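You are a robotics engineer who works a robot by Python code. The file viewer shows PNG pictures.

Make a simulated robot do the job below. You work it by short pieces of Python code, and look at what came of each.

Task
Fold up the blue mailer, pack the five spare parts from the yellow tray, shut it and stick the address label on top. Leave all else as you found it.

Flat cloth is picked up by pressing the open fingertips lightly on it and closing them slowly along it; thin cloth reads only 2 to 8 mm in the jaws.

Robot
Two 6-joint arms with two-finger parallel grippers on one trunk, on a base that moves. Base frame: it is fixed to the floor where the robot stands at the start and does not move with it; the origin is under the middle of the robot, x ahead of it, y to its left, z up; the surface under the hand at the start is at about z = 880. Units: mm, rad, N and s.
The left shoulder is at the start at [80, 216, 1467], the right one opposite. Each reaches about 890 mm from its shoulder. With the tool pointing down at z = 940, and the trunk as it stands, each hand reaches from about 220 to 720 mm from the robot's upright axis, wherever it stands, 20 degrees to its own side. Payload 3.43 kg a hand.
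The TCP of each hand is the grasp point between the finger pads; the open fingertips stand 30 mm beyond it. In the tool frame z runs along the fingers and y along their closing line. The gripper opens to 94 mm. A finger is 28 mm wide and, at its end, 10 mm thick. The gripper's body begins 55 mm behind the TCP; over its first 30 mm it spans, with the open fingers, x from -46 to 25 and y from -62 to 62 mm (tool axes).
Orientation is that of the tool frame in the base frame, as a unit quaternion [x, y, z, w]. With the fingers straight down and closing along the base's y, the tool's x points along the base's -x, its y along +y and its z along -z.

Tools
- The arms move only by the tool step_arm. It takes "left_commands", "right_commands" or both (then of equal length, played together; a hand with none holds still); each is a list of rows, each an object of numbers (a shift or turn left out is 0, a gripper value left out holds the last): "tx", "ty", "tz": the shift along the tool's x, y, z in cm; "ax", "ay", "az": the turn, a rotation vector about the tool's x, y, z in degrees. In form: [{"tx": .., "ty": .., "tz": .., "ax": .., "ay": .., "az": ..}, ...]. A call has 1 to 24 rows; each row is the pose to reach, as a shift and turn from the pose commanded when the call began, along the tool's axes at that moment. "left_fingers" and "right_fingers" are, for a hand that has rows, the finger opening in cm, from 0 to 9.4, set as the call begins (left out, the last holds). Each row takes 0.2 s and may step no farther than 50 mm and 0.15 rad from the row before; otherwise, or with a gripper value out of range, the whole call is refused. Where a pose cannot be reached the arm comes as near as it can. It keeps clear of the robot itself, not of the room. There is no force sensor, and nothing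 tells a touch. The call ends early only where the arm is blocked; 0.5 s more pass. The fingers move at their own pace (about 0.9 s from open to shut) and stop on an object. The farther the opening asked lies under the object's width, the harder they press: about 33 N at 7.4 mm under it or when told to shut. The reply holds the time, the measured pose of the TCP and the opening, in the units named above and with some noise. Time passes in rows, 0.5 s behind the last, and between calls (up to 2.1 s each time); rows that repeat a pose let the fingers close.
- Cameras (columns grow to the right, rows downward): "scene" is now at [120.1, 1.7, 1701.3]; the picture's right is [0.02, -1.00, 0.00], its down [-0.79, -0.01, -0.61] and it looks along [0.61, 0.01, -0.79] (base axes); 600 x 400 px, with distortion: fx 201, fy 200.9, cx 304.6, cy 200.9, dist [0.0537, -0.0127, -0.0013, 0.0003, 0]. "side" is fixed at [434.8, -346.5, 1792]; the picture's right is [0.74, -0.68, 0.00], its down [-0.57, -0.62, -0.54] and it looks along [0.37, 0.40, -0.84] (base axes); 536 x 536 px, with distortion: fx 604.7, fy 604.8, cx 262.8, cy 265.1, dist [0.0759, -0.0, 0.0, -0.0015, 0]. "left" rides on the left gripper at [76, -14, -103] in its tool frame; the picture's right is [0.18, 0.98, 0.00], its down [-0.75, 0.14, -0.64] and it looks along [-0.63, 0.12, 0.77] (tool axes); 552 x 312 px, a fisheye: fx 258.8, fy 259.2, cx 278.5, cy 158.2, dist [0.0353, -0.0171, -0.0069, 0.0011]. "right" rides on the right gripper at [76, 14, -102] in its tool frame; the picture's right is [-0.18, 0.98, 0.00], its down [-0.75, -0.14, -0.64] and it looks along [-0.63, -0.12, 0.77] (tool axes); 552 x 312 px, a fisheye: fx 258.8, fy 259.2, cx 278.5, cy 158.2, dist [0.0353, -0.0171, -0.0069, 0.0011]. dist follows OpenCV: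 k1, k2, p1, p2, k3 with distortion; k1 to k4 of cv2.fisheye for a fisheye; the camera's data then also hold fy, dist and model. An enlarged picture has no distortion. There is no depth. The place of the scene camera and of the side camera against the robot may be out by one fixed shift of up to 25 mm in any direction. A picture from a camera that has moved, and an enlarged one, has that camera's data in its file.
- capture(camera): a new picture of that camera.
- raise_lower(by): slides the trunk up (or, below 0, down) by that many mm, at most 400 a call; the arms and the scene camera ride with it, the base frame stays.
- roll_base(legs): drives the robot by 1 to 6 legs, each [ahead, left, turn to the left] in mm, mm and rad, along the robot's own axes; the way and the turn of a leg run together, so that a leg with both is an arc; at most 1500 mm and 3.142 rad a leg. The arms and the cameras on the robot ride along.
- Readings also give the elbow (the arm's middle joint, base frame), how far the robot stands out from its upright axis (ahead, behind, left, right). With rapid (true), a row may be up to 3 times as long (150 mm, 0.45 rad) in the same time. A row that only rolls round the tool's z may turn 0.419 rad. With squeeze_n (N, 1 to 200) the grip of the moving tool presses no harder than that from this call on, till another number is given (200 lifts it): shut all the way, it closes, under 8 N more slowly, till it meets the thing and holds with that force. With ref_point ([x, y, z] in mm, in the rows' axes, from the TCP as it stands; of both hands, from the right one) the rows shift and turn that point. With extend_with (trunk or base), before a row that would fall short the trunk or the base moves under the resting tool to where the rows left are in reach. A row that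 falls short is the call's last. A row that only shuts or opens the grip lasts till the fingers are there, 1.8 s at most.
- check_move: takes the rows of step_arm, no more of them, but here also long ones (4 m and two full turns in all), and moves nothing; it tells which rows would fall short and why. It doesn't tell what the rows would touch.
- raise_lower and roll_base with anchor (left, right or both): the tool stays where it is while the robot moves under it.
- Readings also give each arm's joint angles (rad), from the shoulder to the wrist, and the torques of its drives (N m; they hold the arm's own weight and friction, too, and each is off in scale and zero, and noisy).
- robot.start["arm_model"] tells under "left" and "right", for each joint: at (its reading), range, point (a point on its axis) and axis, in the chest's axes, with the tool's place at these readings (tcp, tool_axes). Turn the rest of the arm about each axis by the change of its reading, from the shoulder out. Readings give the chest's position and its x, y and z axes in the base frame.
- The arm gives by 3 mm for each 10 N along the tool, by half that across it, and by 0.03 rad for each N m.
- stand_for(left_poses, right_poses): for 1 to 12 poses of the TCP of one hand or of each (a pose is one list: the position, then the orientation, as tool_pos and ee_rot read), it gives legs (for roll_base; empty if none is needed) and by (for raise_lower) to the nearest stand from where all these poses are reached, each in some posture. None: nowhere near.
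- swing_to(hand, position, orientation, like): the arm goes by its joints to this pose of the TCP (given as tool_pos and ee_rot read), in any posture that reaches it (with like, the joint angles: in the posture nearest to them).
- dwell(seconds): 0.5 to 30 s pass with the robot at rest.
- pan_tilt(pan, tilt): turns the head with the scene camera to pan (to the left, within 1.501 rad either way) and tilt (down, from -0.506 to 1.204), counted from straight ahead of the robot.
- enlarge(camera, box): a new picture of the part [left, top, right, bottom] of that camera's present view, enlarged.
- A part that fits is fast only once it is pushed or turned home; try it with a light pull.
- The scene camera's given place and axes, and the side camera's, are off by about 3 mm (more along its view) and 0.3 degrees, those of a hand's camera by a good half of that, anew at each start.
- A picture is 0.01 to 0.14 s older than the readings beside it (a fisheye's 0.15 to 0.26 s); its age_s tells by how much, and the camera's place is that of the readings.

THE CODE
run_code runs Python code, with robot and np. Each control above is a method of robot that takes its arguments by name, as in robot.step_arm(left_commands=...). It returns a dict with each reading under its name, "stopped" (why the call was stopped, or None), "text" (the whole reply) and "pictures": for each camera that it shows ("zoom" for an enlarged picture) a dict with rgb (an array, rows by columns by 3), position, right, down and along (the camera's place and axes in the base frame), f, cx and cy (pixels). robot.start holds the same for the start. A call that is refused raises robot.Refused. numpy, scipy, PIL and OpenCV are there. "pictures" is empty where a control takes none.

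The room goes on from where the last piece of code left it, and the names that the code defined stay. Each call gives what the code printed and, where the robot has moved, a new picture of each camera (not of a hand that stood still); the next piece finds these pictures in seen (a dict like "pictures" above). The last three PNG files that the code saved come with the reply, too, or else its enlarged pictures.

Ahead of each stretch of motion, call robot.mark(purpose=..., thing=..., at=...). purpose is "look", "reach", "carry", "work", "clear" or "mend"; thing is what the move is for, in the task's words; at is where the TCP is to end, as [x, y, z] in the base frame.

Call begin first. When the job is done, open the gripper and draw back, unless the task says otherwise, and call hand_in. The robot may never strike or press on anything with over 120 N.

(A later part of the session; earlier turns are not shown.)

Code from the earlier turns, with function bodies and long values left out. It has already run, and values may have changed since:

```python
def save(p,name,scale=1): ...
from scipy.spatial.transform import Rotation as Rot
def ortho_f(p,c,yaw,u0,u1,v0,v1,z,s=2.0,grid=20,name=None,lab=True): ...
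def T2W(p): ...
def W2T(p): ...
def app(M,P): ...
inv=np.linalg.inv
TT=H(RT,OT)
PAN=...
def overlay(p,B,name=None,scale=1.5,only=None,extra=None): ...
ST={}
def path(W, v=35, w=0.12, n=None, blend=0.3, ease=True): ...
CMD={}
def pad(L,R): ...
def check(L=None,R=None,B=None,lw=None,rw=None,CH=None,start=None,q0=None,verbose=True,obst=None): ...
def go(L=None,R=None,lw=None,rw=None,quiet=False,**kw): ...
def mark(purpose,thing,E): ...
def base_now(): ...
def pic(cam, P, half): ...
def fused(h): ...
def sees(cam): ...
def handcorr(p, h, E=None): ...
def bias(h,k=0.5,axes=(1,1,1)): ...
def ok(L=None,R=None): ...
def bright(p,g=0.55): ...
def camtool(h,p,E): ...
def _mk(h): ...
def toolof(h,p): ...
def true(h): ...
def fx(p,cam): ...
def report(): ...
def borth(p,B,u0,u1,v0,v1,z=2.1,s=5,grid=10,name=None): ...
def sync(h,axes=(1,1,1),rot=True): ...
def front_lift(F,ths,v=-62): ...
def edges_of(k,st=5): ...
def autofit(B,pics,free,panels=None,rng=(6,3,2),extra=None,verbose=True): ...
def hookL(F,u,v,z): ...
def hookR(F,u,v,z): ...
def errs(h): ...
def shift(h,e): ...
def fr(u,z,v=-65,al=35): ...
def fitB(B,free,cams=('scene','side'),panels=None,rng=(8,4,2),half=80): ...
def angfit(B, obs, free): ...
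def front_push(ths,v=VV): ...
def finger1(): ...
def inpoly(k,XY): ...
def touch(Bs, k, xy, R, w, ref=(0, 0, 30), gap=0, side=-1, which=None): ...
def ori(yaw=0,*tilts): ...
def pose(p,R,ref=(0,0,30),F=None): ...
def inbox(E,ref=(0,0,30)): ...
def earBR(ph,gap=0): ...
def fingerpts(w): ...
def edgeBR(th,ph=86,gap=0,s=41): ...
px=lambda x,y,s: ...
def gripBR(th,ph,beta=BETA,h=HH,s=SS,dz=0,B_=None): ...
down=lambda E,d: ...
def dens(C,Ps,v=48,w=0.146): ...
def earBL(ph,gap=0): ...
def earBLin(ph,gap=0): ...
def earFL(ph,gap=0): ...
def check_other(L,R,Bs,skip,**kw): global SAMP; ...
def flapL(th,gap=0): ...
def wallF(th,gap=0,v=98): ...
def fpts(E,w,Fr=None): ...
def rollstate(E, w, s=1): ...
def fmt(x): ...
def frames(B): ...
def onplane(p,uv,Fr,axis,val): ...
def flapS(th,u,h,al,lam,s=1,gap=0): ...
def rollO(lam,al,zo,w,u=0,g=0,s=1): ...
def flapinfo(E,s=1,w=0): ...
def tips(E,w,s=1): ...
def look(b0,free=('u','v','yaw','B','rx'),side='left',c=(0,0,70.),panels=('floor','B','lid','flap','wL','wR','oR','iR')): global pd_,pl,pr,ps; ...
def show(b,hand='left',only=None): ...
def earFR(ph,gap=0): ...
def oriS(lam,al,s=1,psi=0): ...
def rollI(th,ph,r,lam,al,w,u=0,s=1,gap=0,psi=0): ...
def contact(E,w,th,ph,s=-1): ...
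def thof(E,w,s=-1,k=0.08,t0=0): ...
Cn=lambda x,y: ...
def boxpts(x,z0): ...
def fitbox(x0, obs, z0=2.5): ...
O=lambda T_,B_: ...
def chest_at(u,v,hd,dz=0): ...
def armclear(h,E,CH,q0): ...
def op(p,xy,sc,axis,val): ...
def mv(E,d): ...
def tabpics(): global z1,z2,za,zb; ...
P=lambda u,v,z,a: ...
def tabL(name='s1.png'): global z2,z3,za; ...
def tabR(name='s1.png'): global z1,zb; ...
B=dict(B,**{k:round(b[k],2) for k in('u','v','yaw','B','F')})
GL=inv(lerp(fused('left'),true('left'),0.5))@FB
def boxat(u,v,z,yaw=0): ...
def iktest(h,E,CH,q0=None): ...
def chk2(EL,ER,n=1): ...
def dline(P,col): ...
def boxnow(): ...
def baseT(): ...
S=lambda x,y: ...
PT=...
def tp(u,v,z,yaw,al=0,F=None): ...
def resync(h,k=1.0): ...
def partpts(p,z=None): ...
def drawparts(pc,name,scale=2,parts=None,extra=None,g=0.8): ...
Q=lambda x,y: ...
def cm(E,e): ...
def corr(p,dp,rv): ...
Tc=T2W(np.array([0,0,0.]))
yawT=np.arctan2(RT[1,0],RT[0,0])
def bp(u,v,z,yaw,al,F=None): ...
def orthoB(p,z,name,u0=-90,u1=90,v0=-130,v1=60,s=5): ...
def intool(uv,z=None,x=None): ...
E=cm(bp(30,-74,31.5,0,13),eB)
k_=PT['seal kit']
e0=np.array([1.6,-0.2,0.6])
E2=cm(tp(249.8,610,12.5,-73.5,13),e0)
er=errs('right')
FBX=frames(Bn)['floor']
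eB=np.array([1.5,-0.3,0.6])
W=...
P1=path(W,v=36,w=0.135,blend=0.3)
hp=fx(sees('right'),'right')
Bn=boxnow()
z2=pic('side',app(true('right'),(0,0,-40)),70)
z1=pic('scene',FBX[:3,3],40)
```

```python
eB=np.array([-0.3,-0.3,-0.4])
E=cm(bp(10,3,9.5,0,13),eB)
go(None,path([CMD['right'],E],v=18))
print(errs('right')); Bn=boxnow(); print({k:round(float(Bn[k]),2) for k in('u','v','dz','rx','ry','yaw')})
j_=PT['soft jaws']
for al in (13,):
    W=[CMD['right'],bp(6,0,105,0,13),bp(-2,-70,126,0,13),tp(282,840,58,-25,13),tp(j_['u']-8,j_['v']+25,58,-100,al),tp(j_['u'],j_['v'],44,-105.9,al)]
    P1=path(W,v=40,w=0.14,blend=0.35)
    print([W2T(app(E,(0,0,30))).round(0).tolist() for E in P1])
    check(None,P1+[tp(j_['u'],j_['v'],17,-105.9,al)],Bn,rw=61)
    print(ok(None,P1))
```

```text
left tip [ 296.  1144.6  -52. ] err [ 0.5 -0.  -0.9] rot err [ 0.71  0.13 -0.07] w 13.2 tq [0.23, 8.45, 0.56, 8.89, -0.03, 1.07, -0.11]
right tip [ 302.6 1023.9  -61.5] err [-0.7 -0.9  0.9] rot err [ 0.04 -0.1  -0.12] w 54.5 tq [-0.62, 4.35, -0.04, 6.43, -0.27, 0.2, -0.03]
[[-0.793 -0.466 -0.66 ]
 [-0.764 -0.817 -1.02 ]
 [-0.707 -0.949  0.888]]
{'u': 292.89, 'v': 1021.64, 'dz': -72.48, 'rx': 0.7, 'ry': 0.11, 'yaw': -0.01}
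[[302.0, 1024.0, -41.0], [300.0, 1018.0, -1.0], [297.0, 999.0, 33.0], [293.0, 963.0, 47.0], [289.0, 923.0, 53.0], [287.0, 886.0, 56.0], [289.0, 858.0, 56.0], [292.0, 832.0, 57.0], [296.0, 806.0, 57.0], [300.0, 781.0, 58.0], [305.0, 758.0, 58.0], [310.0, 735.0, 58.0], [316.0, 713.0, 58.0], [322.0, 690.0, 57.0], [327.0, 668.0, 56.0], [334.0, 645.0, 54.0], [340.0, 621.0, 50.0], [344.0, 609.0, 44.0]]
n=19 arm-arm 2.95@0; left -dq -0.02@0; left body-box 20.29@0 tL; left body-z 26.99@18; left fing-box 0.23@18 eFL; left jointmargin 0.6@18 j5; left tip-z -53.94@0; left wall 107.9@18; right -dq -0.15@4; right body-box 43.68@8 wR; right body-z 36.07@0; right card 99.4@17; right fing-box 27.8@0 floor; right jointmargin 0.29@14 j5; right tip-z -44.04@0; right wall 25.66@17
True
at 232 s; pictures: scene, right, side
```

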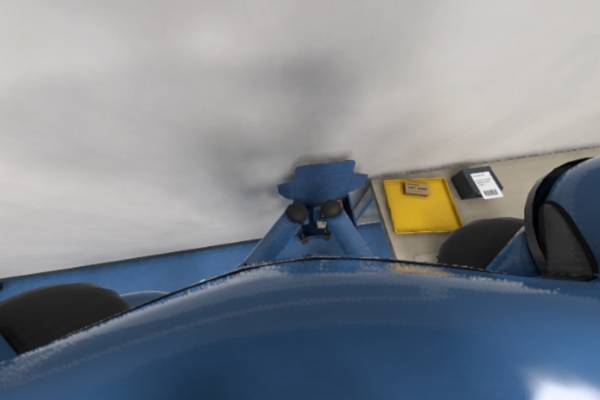

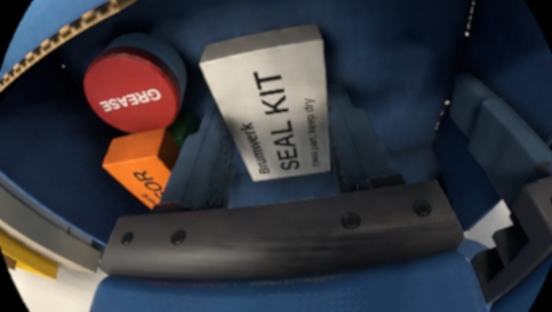

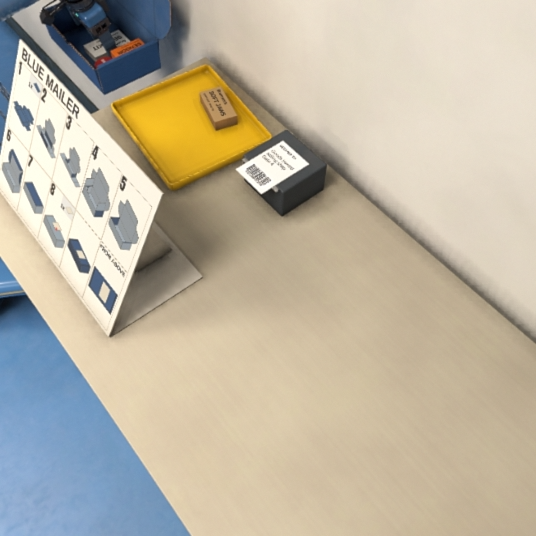

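```python
mark('clear','seal kit',P1[2])
go(None,[CMD['right']],rw=61,quiet=True)
mark('reach','soft jaws',tp(j_['u'],j_['v'],17,-105.9,13))
e0=np.array([1.5,-0.8,0.3])
go(None,P1[:3]+[cm(E,e0) for E in P1[3:]])
print(errs('right')); Bn=boxnow(); print({k:round(float(Bn[k]),2) for k in('u','v','dz','rx','ry','yaw')})
hp=fx(sees('right'),'right')
ortho_f(hp,Tc,yawT,290,410,540,680,Tc[2]+29,s=6,grid=10,name='b.png')
z1=pic('scene',FBX[:3,3],40); save(z1,'a.png')
```

```text
left tip [ 296.  1144.7  -52. ] err [ 0.5  0.  -0.9] rot err [ 0.76  0.13 -0.04] w 13.2 tq [0.32, 8.41, 0.97, 9.1, 0.05, 1.17, -0.12]
right tip [342.5 608.2  45.4] err [-0.1 -1.3  1.7] rot err [0.09 0.14 0.02] w 61.2 tq [-0.96, 14.81, 0.07, 6.55, -0.41, 0.16, -0.08]
[[ 0.554 -0.641 -0.831]
 [ 0.166 -1.179  0.328]
 [-0.001 -1.309  1.738]]
{'u': 292.55, 'v': 1021.72, 'dz': -72.79, 'rx': 0.76, 'ry': 0.15, 'yaw': -0.02}
at 237 s; pictures: scene, right, side, b.png, a.png
```

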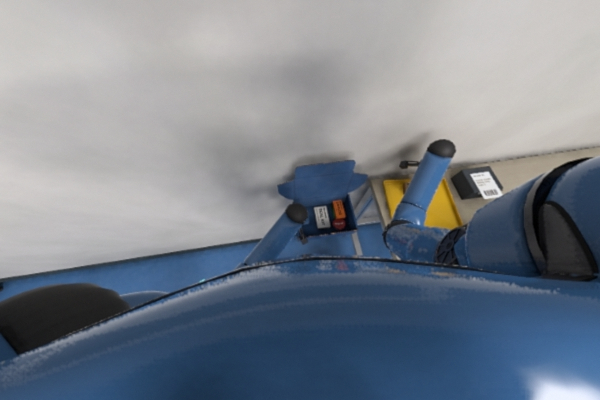

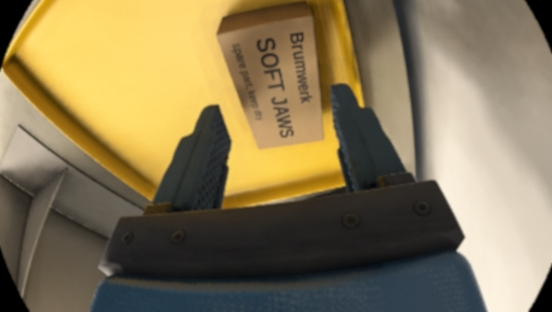

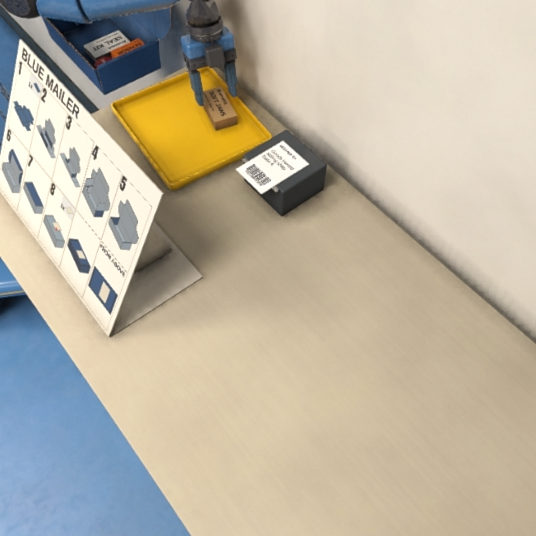

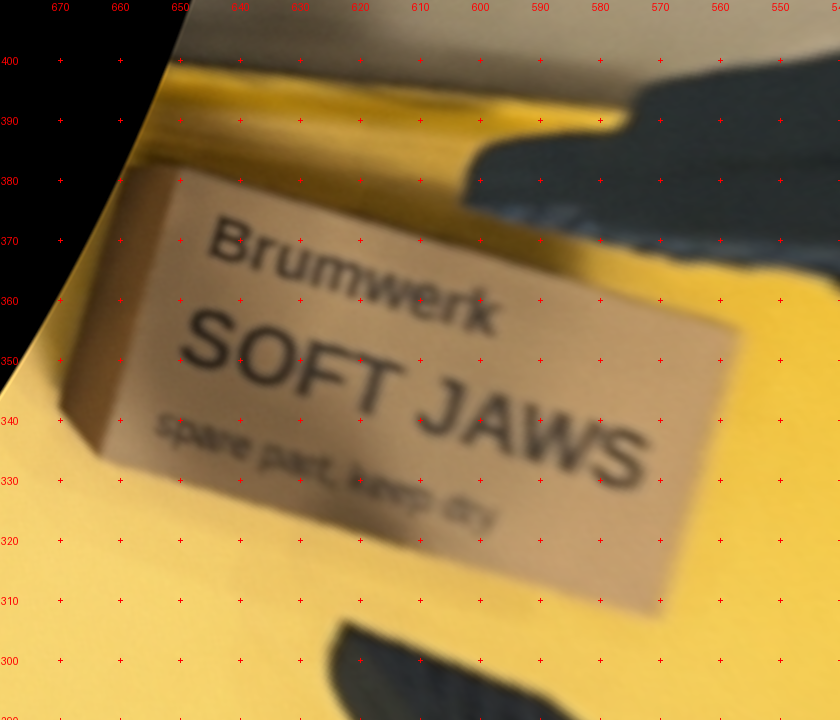

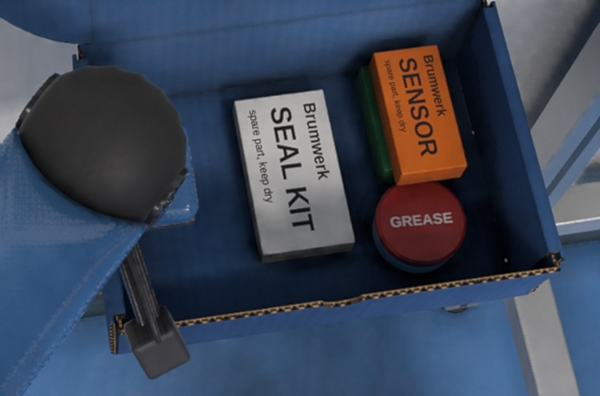

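```python
e0=np.array([0.0,-1.2,0.4])
E2=cm(tp(341.8,608.8,19,-106,13),e0)
go(None,path([CMD['right'],E2],v=10))
er=errs('right'); print(er)
hp=fx(sees('right'),'right')
ortho_f(hp,Tc,yawT,290,410,540,680,Tc[2]+29,s=6,grid=10,name='b.png')
if er[:,2].mean()<1.8:
    go(None,[CMD['right']],rw=0,quiet=True); print(ST['right_grip_width'])
Bn=boxnow(); FBX=frames(Bn)['floor']
eB=np.array([-0.3,-0.3,-0.4])
W=[CMD['right'],cm(tp(339,610,56,-105,13),e0),cm(tp(284,835,58,-22,13),e0),cm(bp(-2,-70,128,0,13),eB),cm(bp(6,0,114,0,13),eB),cm(bp(10,3,36,0,13),eB)]
P1=path(W,v=36,w=0.135,blend=0.3)
print([W2T(app(E,(0,0,30))).round(0).tolist() for E in P1])
check(None,P1,Bn,rw=50); print(ok(None,P1))
# the part's own corners against lid and wing
Cn=np.array([[x,y,z] for x in(-50,50) for y in(-26,26) for z in(-14,10)])
G=inv(tp(341.8,608.8,19,-106,13))@tp(341.8,608.8,19,-106,0)
mx=[max((q[0] for q in [W2T(app(E@G,(c[0],c[1],30-c[2]))) for c in Cn] if q[1]>825),default=0) for E in P1]; print(np.round(mx))
```

```text
left tip [ 296.1 1144.6  -52. ] err [ 0.6 -0.1 -0.9] rot err [ 0.76  0.13 -0.05] w 13.2 tq [0.1, 8.31, 1.01, 9.42, 0.06, 1.02, -0.09]
right tip [343.2 609.9  19.3] err [ 1.4 -0.1  0.7] rot err [0.08 0.28 0.22] w 61.2 tq [-0.78, 14.59, 0.11, 6.45, -0.51, 0.05, 0.02]
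[[ 0.496  0.805 -0.231]
 [ 1.411 -1.116  0.712]
 [ 1.494 -0.118  0.65 ]]
49.5
[[340.0, 613.0, 37.0], [335.0, 631.0, 48.0], [330.0, 651.0, 52.0], [325.0, 670.0, 54.0], [320.0, 690.0, 56.0], [315.0, 710.0, 56.0], [310.0, 730.0, 57.0], [306.0, 751.0, 57.0], [302.0, 772.0, 57.0], [298.0, 795.0, 57.0], [294.0, 819.0, 57.0], [291.0, 843.0, 57.0], [288.0, 870.0, 57.0], [288.0, 902.0, 56.0], [291.0, 937.0, 54.0], [294.0, 971.0, 50.0], [298.0, 1003.0, 40.0], [301.0, 1020.0, 11.0], [303.0, 1024.0, -23.0], [303.0, 1024.0, -36.0]]
n=20 arm-arm 1.44@17; left -dq -0.02@0; left body-box 20.53@0 iL; left body-z 26.99@19; left fing-box 0.31@19 iL; left jointmargin 0.6@19 j5; left tip-z -53.94@0; left wall 107.9@19; right -dq -0.13@14; right body-box 44.34@9 wR; right body-z 40.08@19; right card 101.49@0; right fing-box 32.25@19 floor; right jointmargin 0.3@3 j5; right tip-z -39.92@19; right wall 30.6@0
True
[  0.   0.   0.   0.   0.   0.   0.   0. 286. 275. 265. 347. 343. 342. 343. 344. 348. 351. 353. 353.]
at 240 s; pictures: scene, right, side, b.png
```

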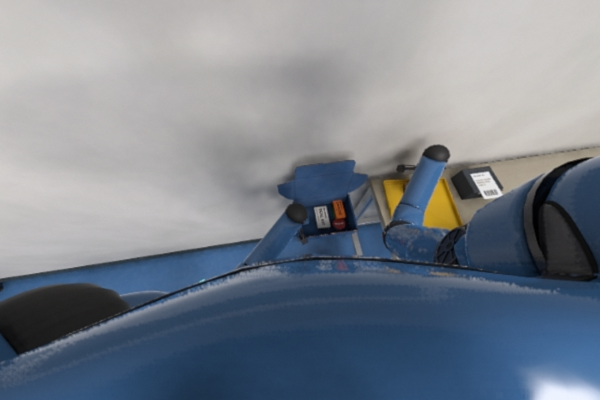

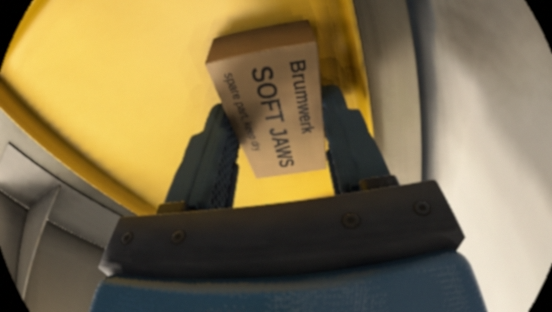

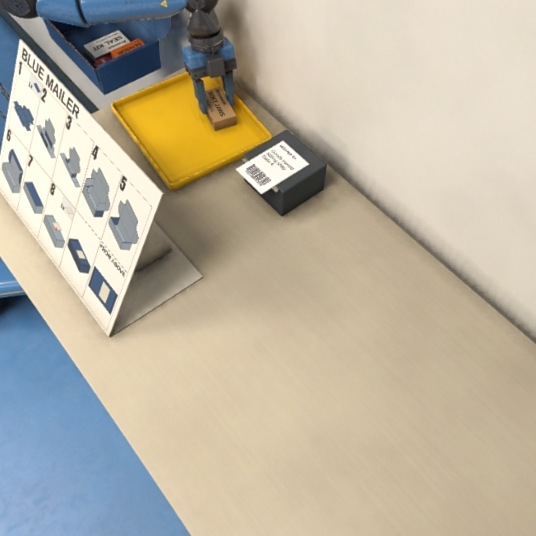

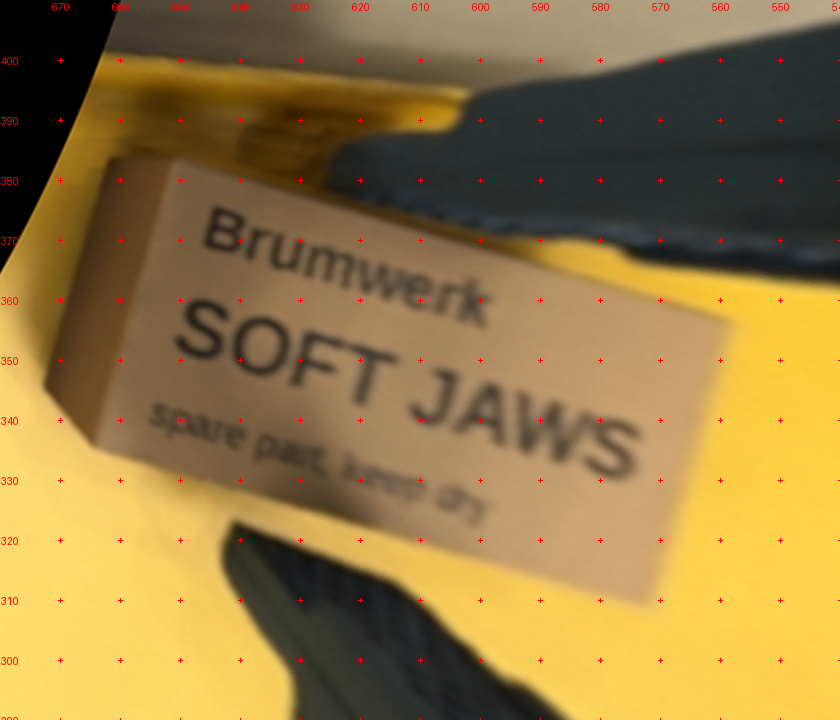

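```python
mark('carry','soft jaws',bp(10,3,32.5,0,13))
P1=path(W[:-1]+[cm(bp(10,3,34,0,13),eB)],v=36,w=0.135,blend=0.3)
go(None,P1)
print(errs('right')); Bn=boxnow(); print({k:round(float(Bn[k]),2) for k in('u','v','dz','rx','ry','yaw')})
z2=pic('side',app(true('right'),(0,0,0)),60); save(z2,'a.png')
z1=pic('scene',FBX[:3,3],40); save(z1,'b.png')
```

```text
left tip [ 297.6 1144.2  -51.4] err [ 2.1 -0.4 -0.3] rot err [0.76 0.16 0.02] w 13.2 tq [-0.1, 8.78, 0.97, 9.17, 0.09, 1.13, -0.16]
right tip [ 304.8 1025.5  -38. ] err [1.6 1.  0.4] rot err [-0.13  0.18 -0.05] w 49.5 tq [-0.09, 4.85, -0.1, 6.86, -0.22, 0.21, -0.03]
[[ 2.548  0.83   0.169]
 [ 2.19   0.717 -0.259]
 [ 1.732  1.065  0.405]]
{'u': 293.45, 'v': 1021.68, 'dz': -72.87, 'rx': 0.8, 'ry': 0.17, 'yaw': 0.02}
at 244 s; pictures: scene, right, side, a.png, b.png
```

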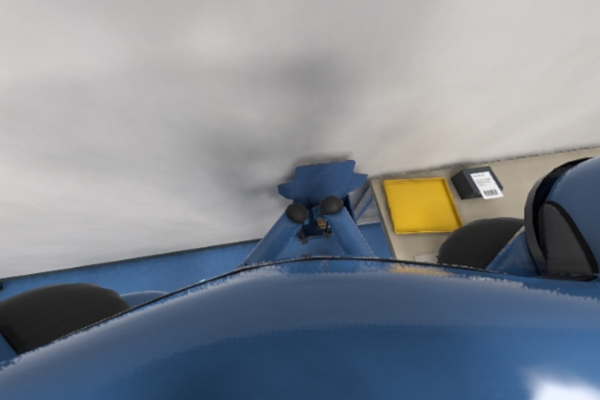

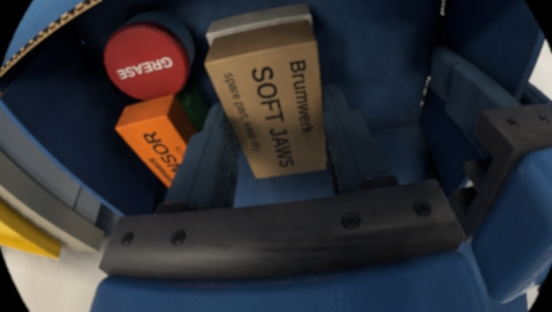

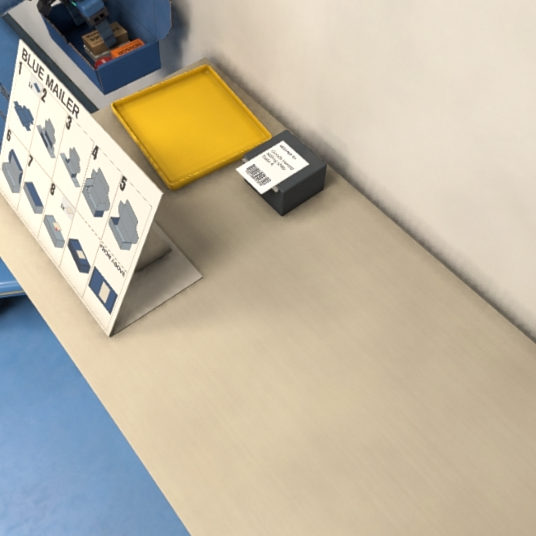

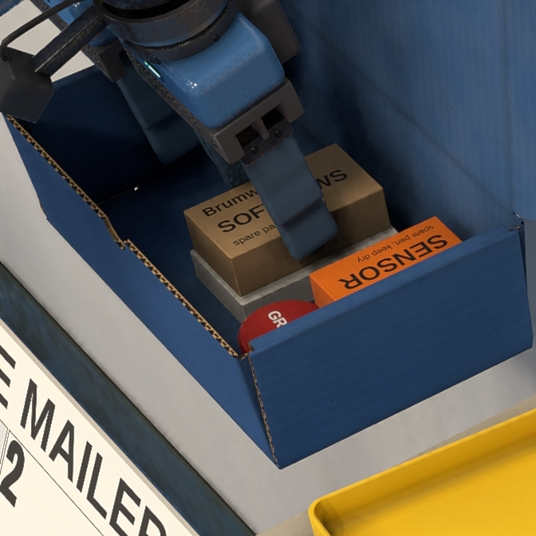

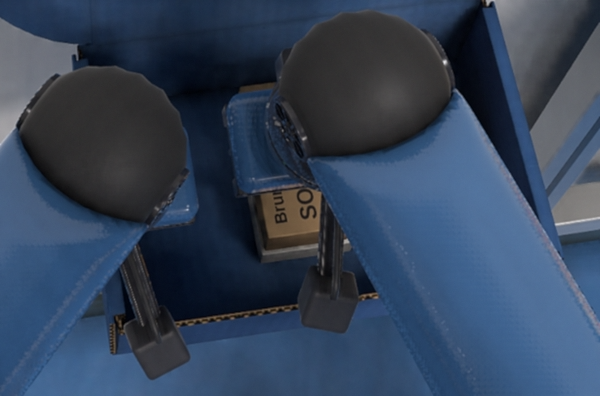

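```python
eB=np.array([2.0,0.8,0.1])
go(None,[cm(bp(10,3,32.3,0,13),eB)],quiet=True)
Bn=boxnow(); print({k:round(float(Bn[k]),2) for k in('u','v','dz','rx','ry','yaw')})
for k in ('floor','F','B','lid','flap','wL','wR','oR','tR','iR','eFR','eBR'): print(k,PAN[k])
for h in('left','right'): print(h,[np.round(j['range'],2).tolist() for j in robot.start['arm_model'][h]['joints']] if 'joints' in robot.start['arm_model'][h] else robot.start['arm_model'][h], ST[h+'_joint angles'])
print(baseT())
```

```text
{'u': 292.91, 'v': 1021.91, 'dz': -74.7, 'rx': 1.15, 'ry': 0.08, 'yaw': -0.11}
floor (None, None, None, [(-79.5, -126.7), (-79.5, 126.7), (79.5, 126.7), (79.5, -126.7)])
F ('floor', (-79.5, 0), (0, 1, 0), [(-79.5, -123.5), (-154.5, -123.5), (-154.5, -11), (-144, -5), (-144, 5), (-154.5, 11), (-154.5, 123.5), (-79.5, 123.5)])
B ('floor', (79.5, 0), (0, -1, 0), [(79.5, -123.5), (155.3, -123.5), (155.3, 123.5), (79.5, 123.5)])
lid ('B', (155.3, 0), (0, -1, 0), [(155.3, -115.5), (310.5, -115.5), (310.5, 115.5), (155.3, 115.5)])
flap ('lid', (310.5, 0), (0, -1, 0), [(310.5, -110.3), (358, -110.3), (373, -104), (379.5, -88), (379.5, 88), (373, 104), (358, 110.3), (310.5, 110.3)])
wL ('lid', (0, 115.5), (1, 0, 0), [(157, 115.5), (159, 126), (166, 139), (180, 154), (200, 169), (222, 181), (280.5, 181), (303.5, 115.5)])
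wR ('lid', (0, -115.5), (-1, 0, 0), [(157, -115.5), (159, -126), (166, -139), (180, -154), (200, -169), (222, -181), (280.5, -181), (303.5, -115.5)])
oR ('floor', (0, -126.7), (-1, 0, 0), [(-81, -126.7), (-81, -202.7), (81, -202.7), (81, -126.7)])
tR ('oR', (0, -202.7), (-1, 0, 0), [(-76.5, -202.7), (-76.5, -209), (76.5, -209), (76.5, -202.7)])
iR ('tR', (0, -209), (-1, 0, 0), [(-76.5, -209), (-73.8, -282.5), (-57, -282.5), (-55, -285.7), (-29, -285.7), (-27, -282.5), (27, -282.5), (29, -285.7), (55, -285.7), (57, -282.5), (73.8, -282.5), (76.5, -209)])
eFR ('F', (0, -123.5), (-1, 0, 0), [(-82.5, -123.5), (-82.5, -194.5), (-87, -198.5), (-137, -198.5), (-149, -174), (-152.5, -123.5)])
eBR ('B', (0, -123.5), (-1, 0, 0), [(82.5, -123.5), (82.5, -194.5), (87, -198.5), (137, -198.5), (149, -174), (152.5, -123.5)])
left {'at': [0.05288, 0.50545, 0.0, 1.50657, 0.0, -2.0101, -0.05271], 'range': [[-1.8675, 1.8675], [-1.15192, 2.16421], [0.0, 0.0], [0.03491, 2.56563], [-2.86234, 2.86234], [-2.00713, 2.00713], [-3.00197, 3.00197]], 'point': [[79.5, 215.6, 102.1], [79.6, 215.6, 0.2], [132.2, 218.4, -94.9], [287.3, 226.6, -298.9], [394.8, 232.3, -288.9], [589.8, 242.6, -196.6], [589.9, 242.6, -266.6]], 'axis': [[-0.0003, 0.0, 1.0], [0.0528, -0.9986, 0.0], [0.0, 0.0, 0.0], [0.0528, -0.9986, 0.0], [-0.9028, -0.0477, -0.4274], [0.0528, -0.9986, 0.0], [-0.0023, -0.0001, 1.0]], 'slides': [False, False, False, False, False, False, False], 'tcp': [590.2, 242.6, -401.6], 'tool_axes': [[-1.0, 0.0, -0.0023], [0.0, 1.0, 0.0001], [0.0023, 0.0001, -1.0]]} [-0.77, -0.033, 0.0, 1.58, -0.155, -1.414, 0.785]
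right {'at': [0.11484, 0.51121, 0.0, 1.49906, 0.0, -2.00992, -0.11484], 'range': [[-1.8675, 1.8675], [-1.15192, 2.16421], [0.0, 0.0], [0.03491, 2.56563], [-2.86234, 2.86234], [-2.00713, 2.00713], [-3.00197, 3.00197]], 'point': [[79.5, -215.6, 102.1], [79.6, -215.6, 0.2], [132.4, -221.7, -94.6], [287.9, -239.6, -297.7], [394.9, -252.0, -287.9], [589.0, -274.4, -196.0], [589.0, -274.4, -266.0]], 'axis': [[0.0003, 0.0, -1.0], [-0.1146, -0.9934, 0.0], [0.0, 0.0, 0.0], [-0.1146, -0.9934, 0.0], [0.8989, -0.1037, 0.4258], [-0.1146, -0.9934, 0.0], [0.0006, -0.0001, -1.0]], 'slides': [False, False, False, False, False, False, False], 'tcp': [589.1, -274.4, -401.0], 'tool_axes': [[-1.0, 0.0, -0.0006], [0.0, 1.0, -0.0001], [0.0006, -0.0001, -1.0]]} [-0.295, -0.269, 0.0, 1.84, -0.054, -1.354, 0.305]
[ -75.2 1161.5    0. ]
at 245 s; pictures: scene, right, side
```

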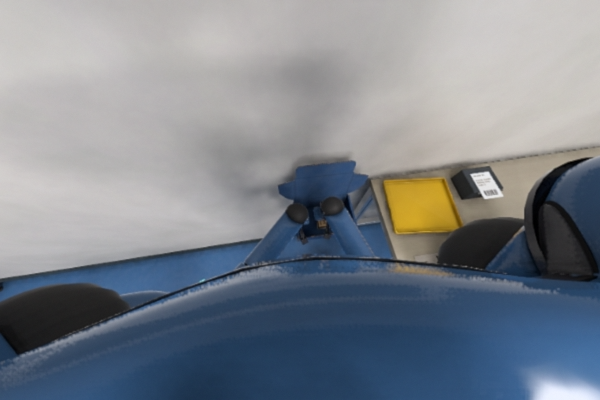

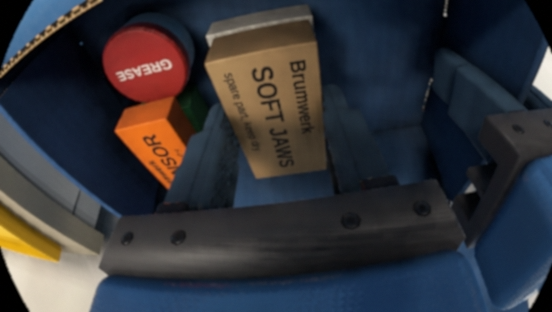

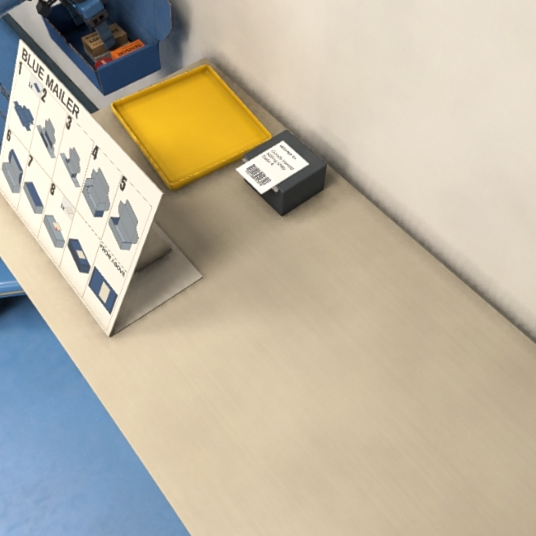

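```python
bt=baseT(); Bn=boxnow(); FBX=frames(Bn)['floor']
FCAR=boxat(bt[0]+390,bt[1]+40,28)
ELc=FCAR@inv(GL); ERc=tp(bt[0]+385,bt[1]-200,135,0,24)
Rp=path([CMD['right'],bp(4,0,125,0,15),ERc],v=30,blend=0.4)
n=len(Rp); print(n,[W2T(app(E,(0,0,30))).round(0).tolist() for E in Rp])
Lp=[CMD['left']]*2+path([CMD['left'],ELc],v=24)
print(len(Lp),[W2T((E@GL)[:3,3]).round(0).tolist() for E in Lp])
L_,R_,n=pad(Lp,Rp)
def boxof(EL,base=None):
    X=inv(TT)@EL@GL; e=Rot.from_matrix(X[:3,:3]).as_euler('xyz',degrees=True)
    return dict(base or B,u=X[0,3],v=X[1,3],dz=X[2,3],yaw=e[2],rx=e[0],ry=e[1],pv=0)
check(L_,R_,[boxof(E) for E in L_],rw=57); print(ok(L_,R_))
zl=pic('side',T2W(np.array([290,372,65.])),45); save(zl,'a.png')
zl2=pic('scene',T2W(np.array([290,372,65.])),35); save(zl2,'b.png')
```

```text
8 [[300.0, 1023.0, -26.0], [299.0, 1021.0, 1.0], [300.0, 1015.0, 28.0], [301.0, 1007.0, 54.0], [302.0, 996.0, 79.0], [305.0, 983.0, 103.0], [308.0, 968.0, 126.0], [310.0, 962.0, 135.0]]
12 [[292.0, 1022.0, -70.0], [292.0, 1022.0, -70.0], [293.0, 1033.0, -64.0], [296.0, 1053.0, -53.0], [298.0, 1073.0, -42.0], [301.0, 1093.0, -31.0], [304.0, 1113.0, -20.0], [306.0, 1133.0, -9.0], [309.0, 1153.0, 2.0], [311.0, 1173.0, 13.0], [314.0, 1193.0, 24.0], [315.0, 1201.0, 28.0]]
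n=12 arm-arm 1.86@0; left -dq -0.07@10; left body-box 19.15@11 tL; left body-z 26.99@1; left fing-box 0.1@11 oL; left jointmargin 0.35@11 j5; left tip-z -53.94@0; left wall 85.1@11; right -dq -0.09@1; right body-box 49.35@0 lid; right body-z 50.45@0; right fing-box 39.44@4 tR; right jointmargin 0.16@11 j3; right tip-z -29.39@0; right wall 106.74@0
True
at 245 s; pictures: scene, side, a.png, b.png
```

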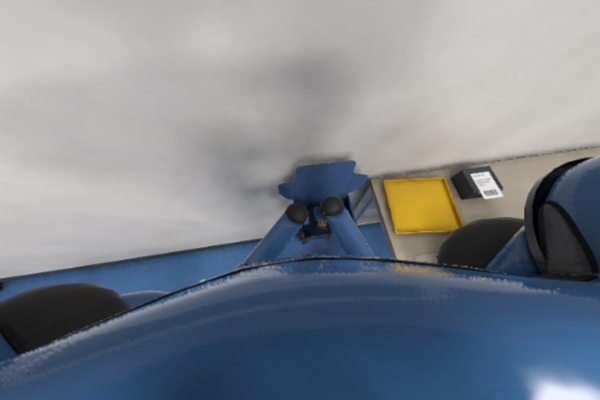

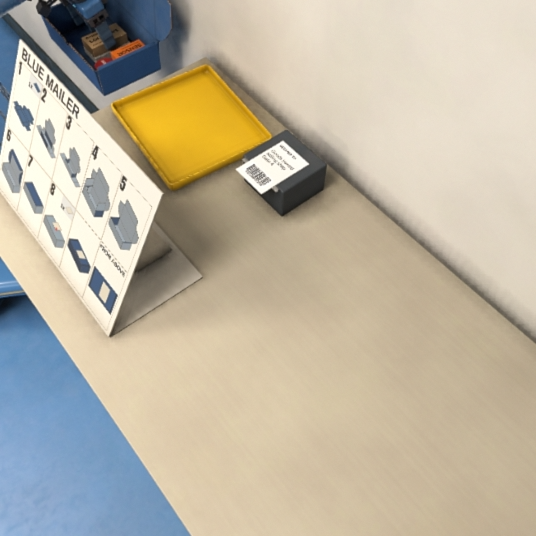

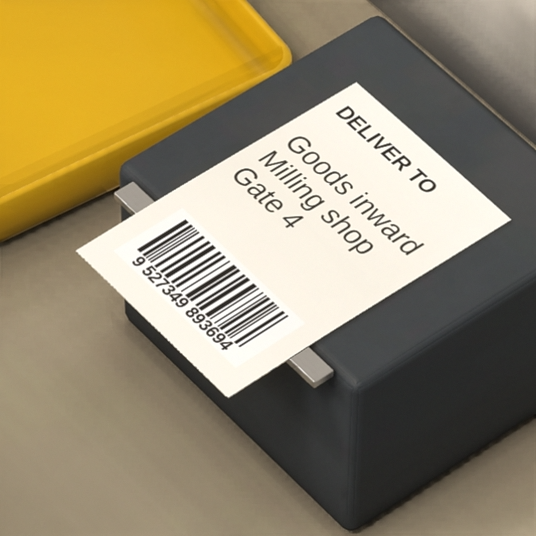

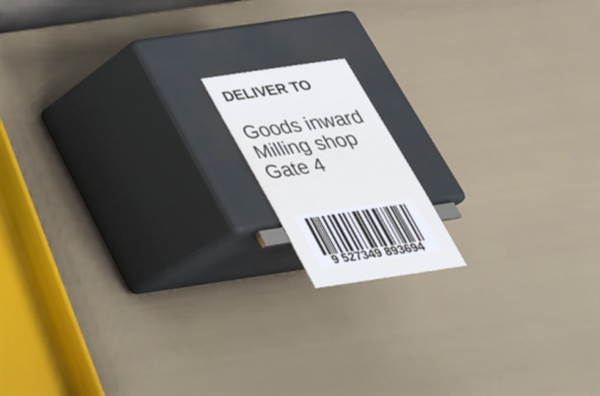

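```python
mark('clear','soft jaws',ERc)
go(None,[CMD['right']],rw=57,quiet=True)
mark('carry','blue mailer',ELc)
go(L_,R_)
Bn=boxnow(); print({k:round(float(Bn[k]),2) for k in('u','v','dz','rx','ry','yaw')}); FBX=frames(Bn)['floor']
z1=pic('scene',FBX[:3,3],50); save(z1,'b.png')
z2=pic('side',T2W(np.array([290,610,10.])),110); save(z2,'a.png')
print(ST['text'] if 'text' in ST else [ (k,v) for k,v in ST.items() if 'stand' in k or 'out' in k])
```

```text
left tip [ 320.4 1324.3   46.3] err [ 2.1  0.2 -0.6] rot err [ 0.75  0.2  -0.08] w 14.0 tq [1.07, 6.34, 0.85, 10.19, 0.87, 1.21, -0.05]
right tip [310.5 961.  134.4] err [ 0.7 -0.5 -0.6] rot err [-0.19  0.2   0.18] w 56.9 tq [-0.54, 3.37, 0.11, 6.21, -0.2, 0.39, -0.09]
{'u': 316.21, 'v': 1201.73, 'dz': 25.39, 'rx': 0.74, 'ry': 0.18, 'yaw': -0.04}
[('stands out', [423.0, 403.0, 362.0, 348.0]), ("left joints allow a turn about the tool's z of", [3.142, -2.793]), ("right joints allow a turn about the tool's z of", [2.793, -2.967])]
at 248 s; pictures: scene, right, left, side, b.png, a.png
```

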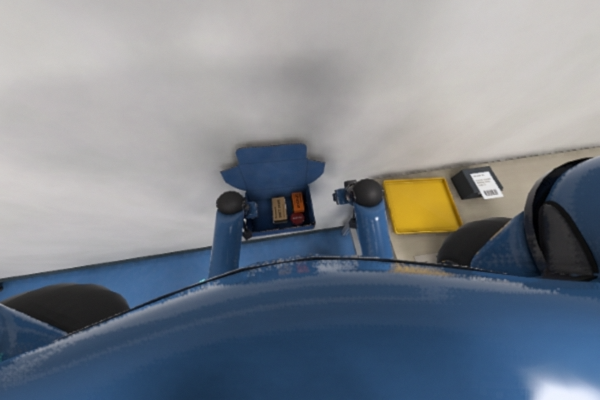

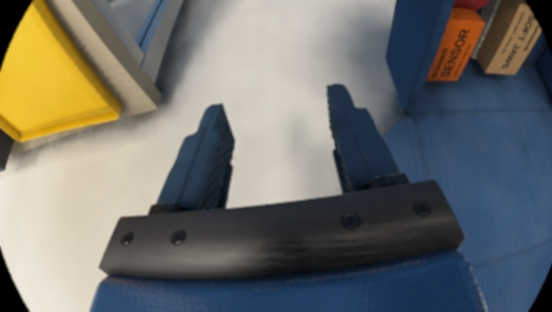

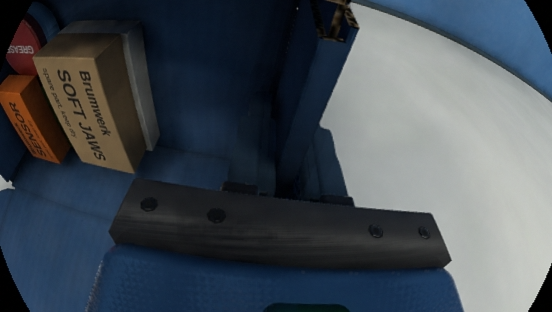

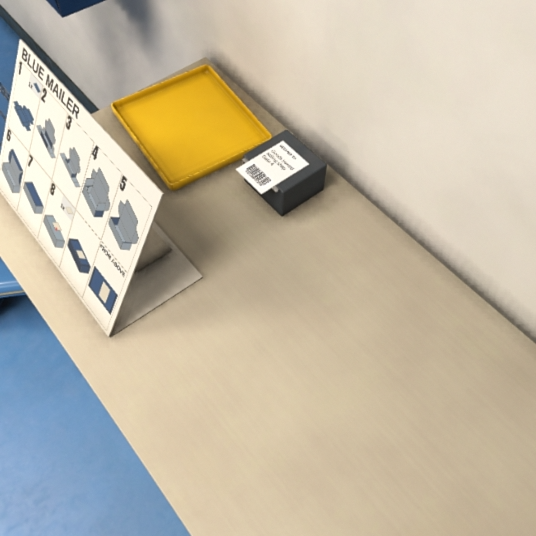

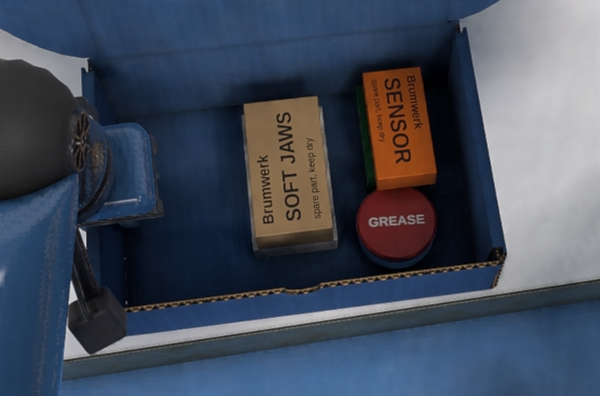

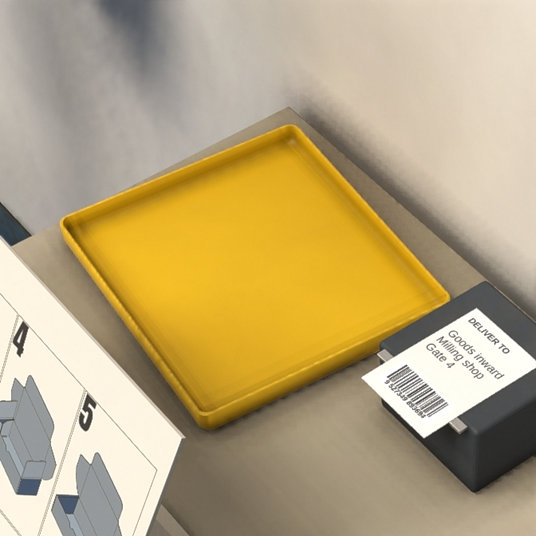

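```python
hl=fx(sees('left'),'left'); hr=fx(sees('right'),'right')
overlay(hl,Bn,'a.png',2); overlay(hr,Bn,'b.png',2); overlay(z1,Bn,'c.png',1.5)
print([ (k,ST[k]) for k in ST if 'grip' in k])
```

```text
[('left_grip_width', 14.0), ('right_grip_width', 56.9)]
at 248 s; pictures: a.png, b.png, c.png
```

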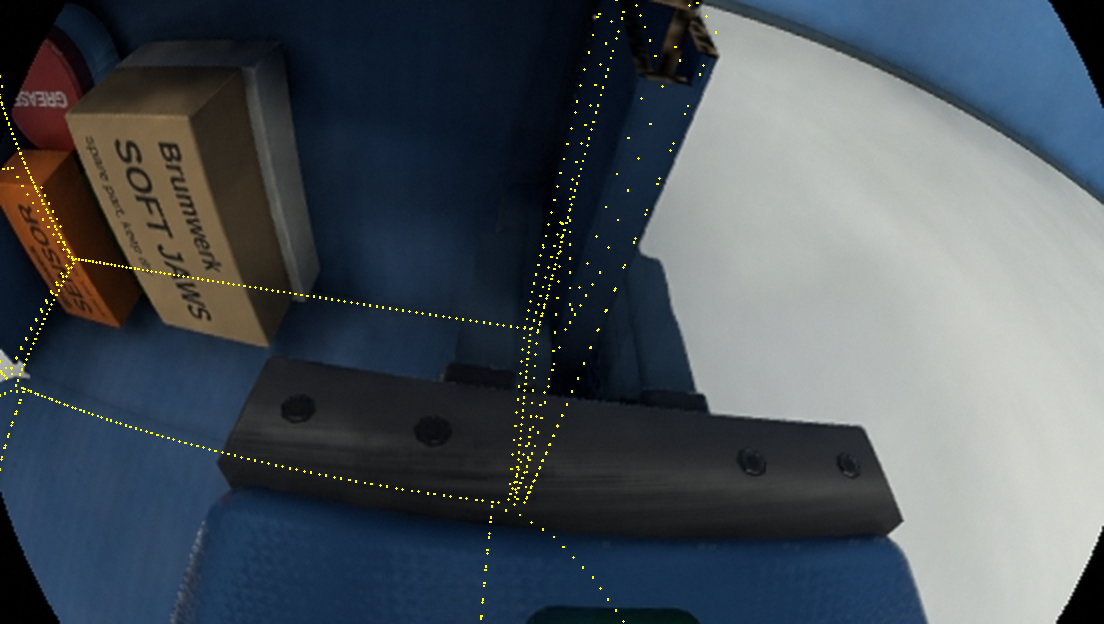

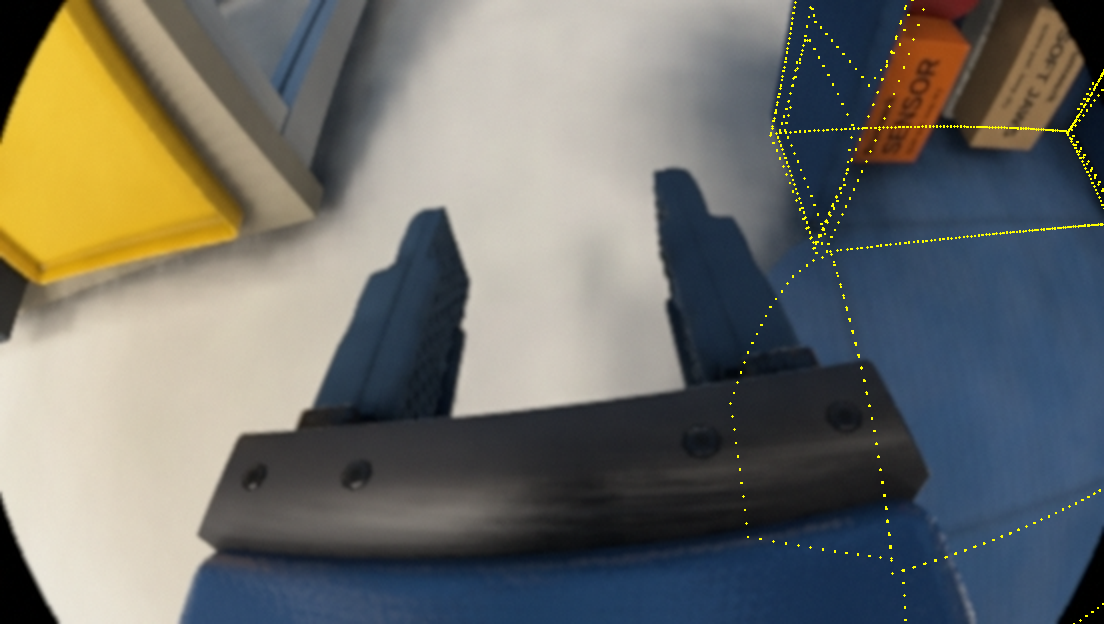

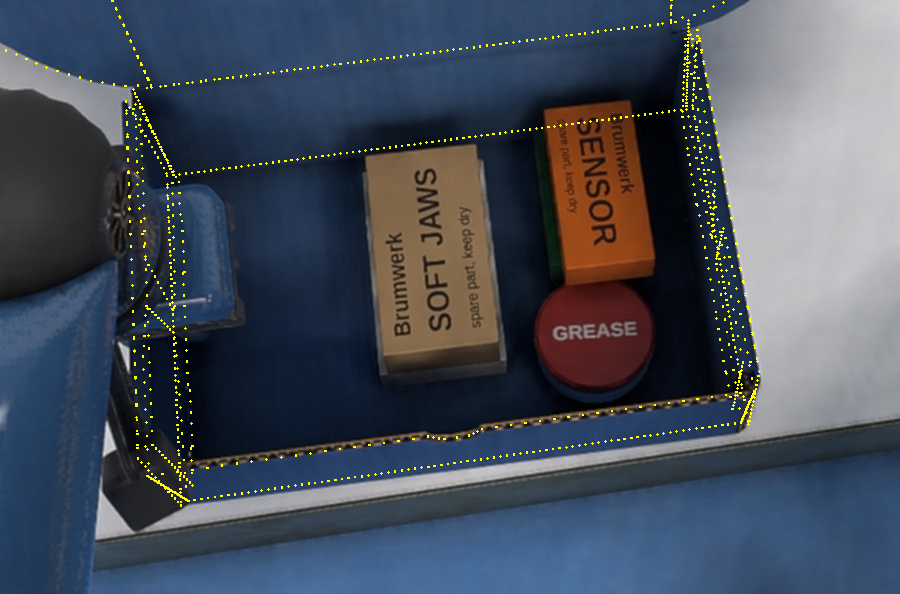

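```python
sw=pic('scene',FBX[:3,3]+[30,0,60],85)
Bf=autofit(Bn,[hl,hr,sw],['u','v','dz','rx','ry','yaw'],panels=['floor','B','lid','flap','wL','wR','oR','oL','F'],rng=(8,4,2))
overlay(hr,Bf,'b.png',2); overlay(sw,Bf,'c.png',1.5)
FBX=frames(Bf)['floor']
print(app(inv(FBX),app(true('left'),(0,0,30))))
Wr=[CMD['right'],bp(3,-124,112,0,16),bp(3.5,-123,85,0,12),bp(3.5,-123,22,0,11.5)]
P1=path(Wr,v=25,blend=0.4); print([app(inv(FBX),app(E,(0,0,30))).round(0).tolist() for E in P1])
check(None,P1,Bf,rw=24); print(ok(None,P1))
```

```text
{'u': (314.16, 0.2), 'v': (1204.94, 0.2), 'dz': (24.26, 0.5), 'rx': (2.78, 0.1), 'ry': (0.74, 0.1), 'yaw': (-0.23, 0.1)} n 365 med 0.34
[  5.515 120.315  16.286]
[[-4.0, -224.0, 121.0], [-2.0, -200.0, 119.0], [-1.0, -176.0, 116.0], [1.0, -152.0, 110.0], [3.0, -129.0, 102.0], [3.0, -123.0, 81.0], [3.0, -123.0, 56.0], [4.0, -123.0, 32.0], [4.0, -123.0, 22.0]]
n=9 left -dq -0.01@0; left body-box 16.73@0 tL; left fing-box 0.27@8 iL; left jointmargin 0.35@0 j5; left tip-z 44.06@0; left wall 85.1@8; right -dq -0.09@1; right body-box 22.36@8 tR; right body-z 115.96@8; right fing-box 5.9@7 oR; right jointmargin 0.16@4 j5; right tip-z 36.76@8; right wall 84.2@8
True
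at 248 s; pictures: scene, side, b.png, c.png
```

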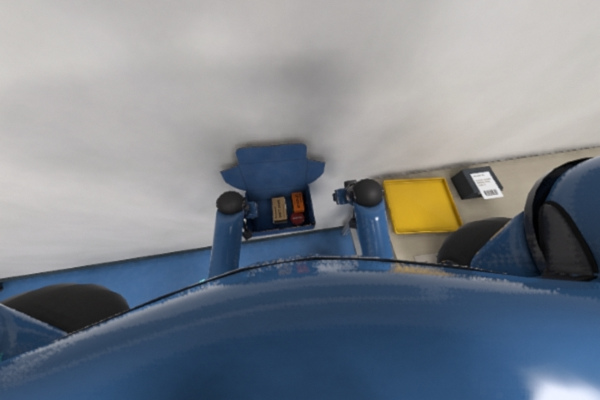

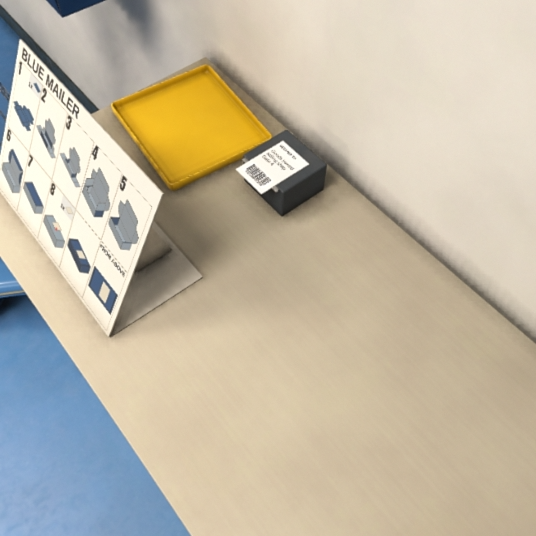

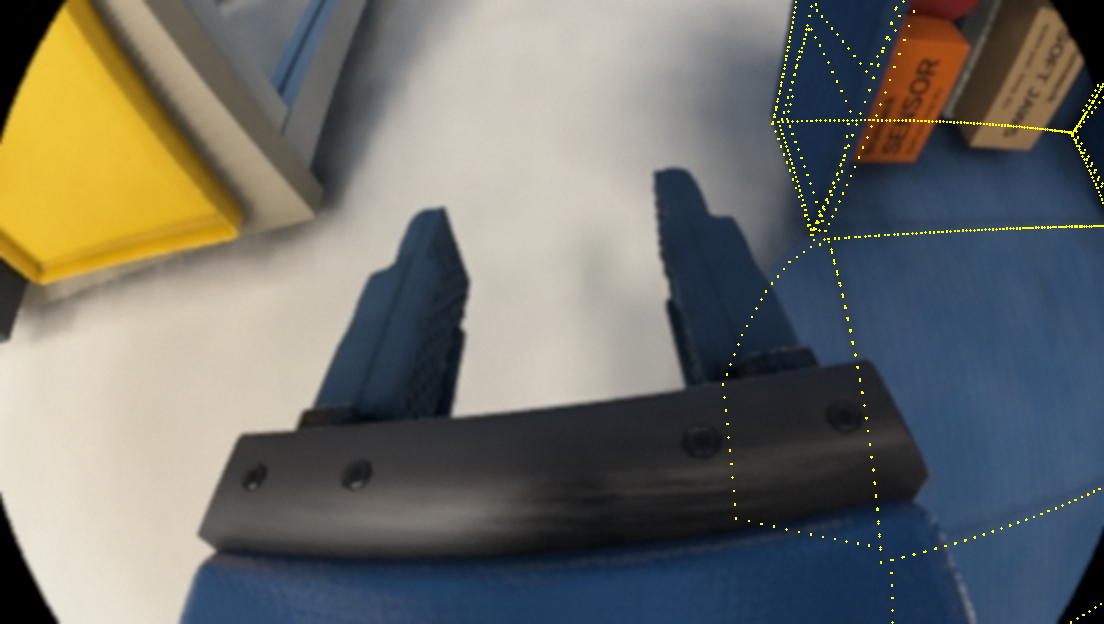

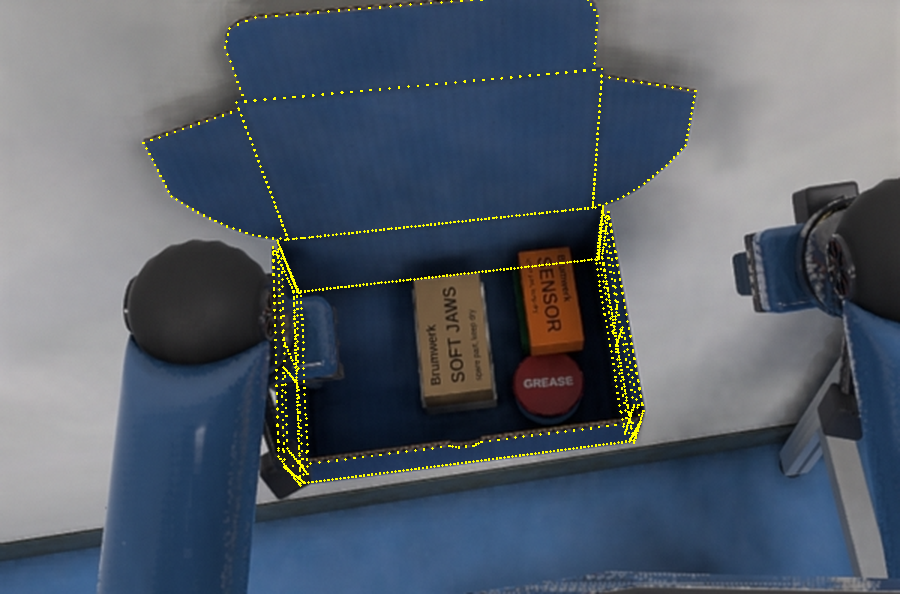

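```python
e0=np.array([0.8,-0.3,-0.3])
Wr=[CMD['right'],cm(bp(3,-124,114,0,16),e0),cm(bp(3.5,-123,96,0,12),e0)]
P1=path(Wr,v=28,blend=0.4)
mark('reach','blue mailer',bp(3.5,-123,35,0,11.5))
go([CMD['left']]*len(P1),P1,rw=24,squeeze_n=200)
hl=fx(sees('left'),'left'); hr=fx(sees('right'),'right'); sw=pic('scene',FBX[:3,3]+[30,0,60],85)
Bf=autofit(Bf,[hl,hr,sw],['u','v','dz','rx','ry','yaw'],panels=['floor','B','lid','flap','wL','wR','oR','oL','F'],rng=(8,4,2))
overlay(hr,Bf,'b.png',2); FBX=frames(Bf)['floor']
print(app(inv(FBX),app(true('right'),(0,0,30))))
```

```text
left tip [ 319.3 1323.8   46.1] err [ 1.  -0.4 -0.8] rot err [ 0.21  0.22 -0.11] w 14.0 tq [0.07, 5.33, 0.46, 10.17, 0.78, 1.05, -0.04]
right tip [ 317.3 1077.4  114.7] err [-0.2 -0.3  0.3] rot err [-0.16 -0.02  0.06] w 23.9 tq [0.3, 7.23, -0.02, 6.21, -0.08, 0.23, -0.07]
{'u': (314.85, 0.2), 'v': (1205.15, 0.3), 'dz': (23.5, 0.5), 'rx': (2.32, 0.1), 'ry': (1.11, 0.1), 'yaw': (-0.26, 0.1)} n 302 med 0.32
[   1.264 -123.9     96.341]
at 250 s; pictures: scene, right, side, b.png
```

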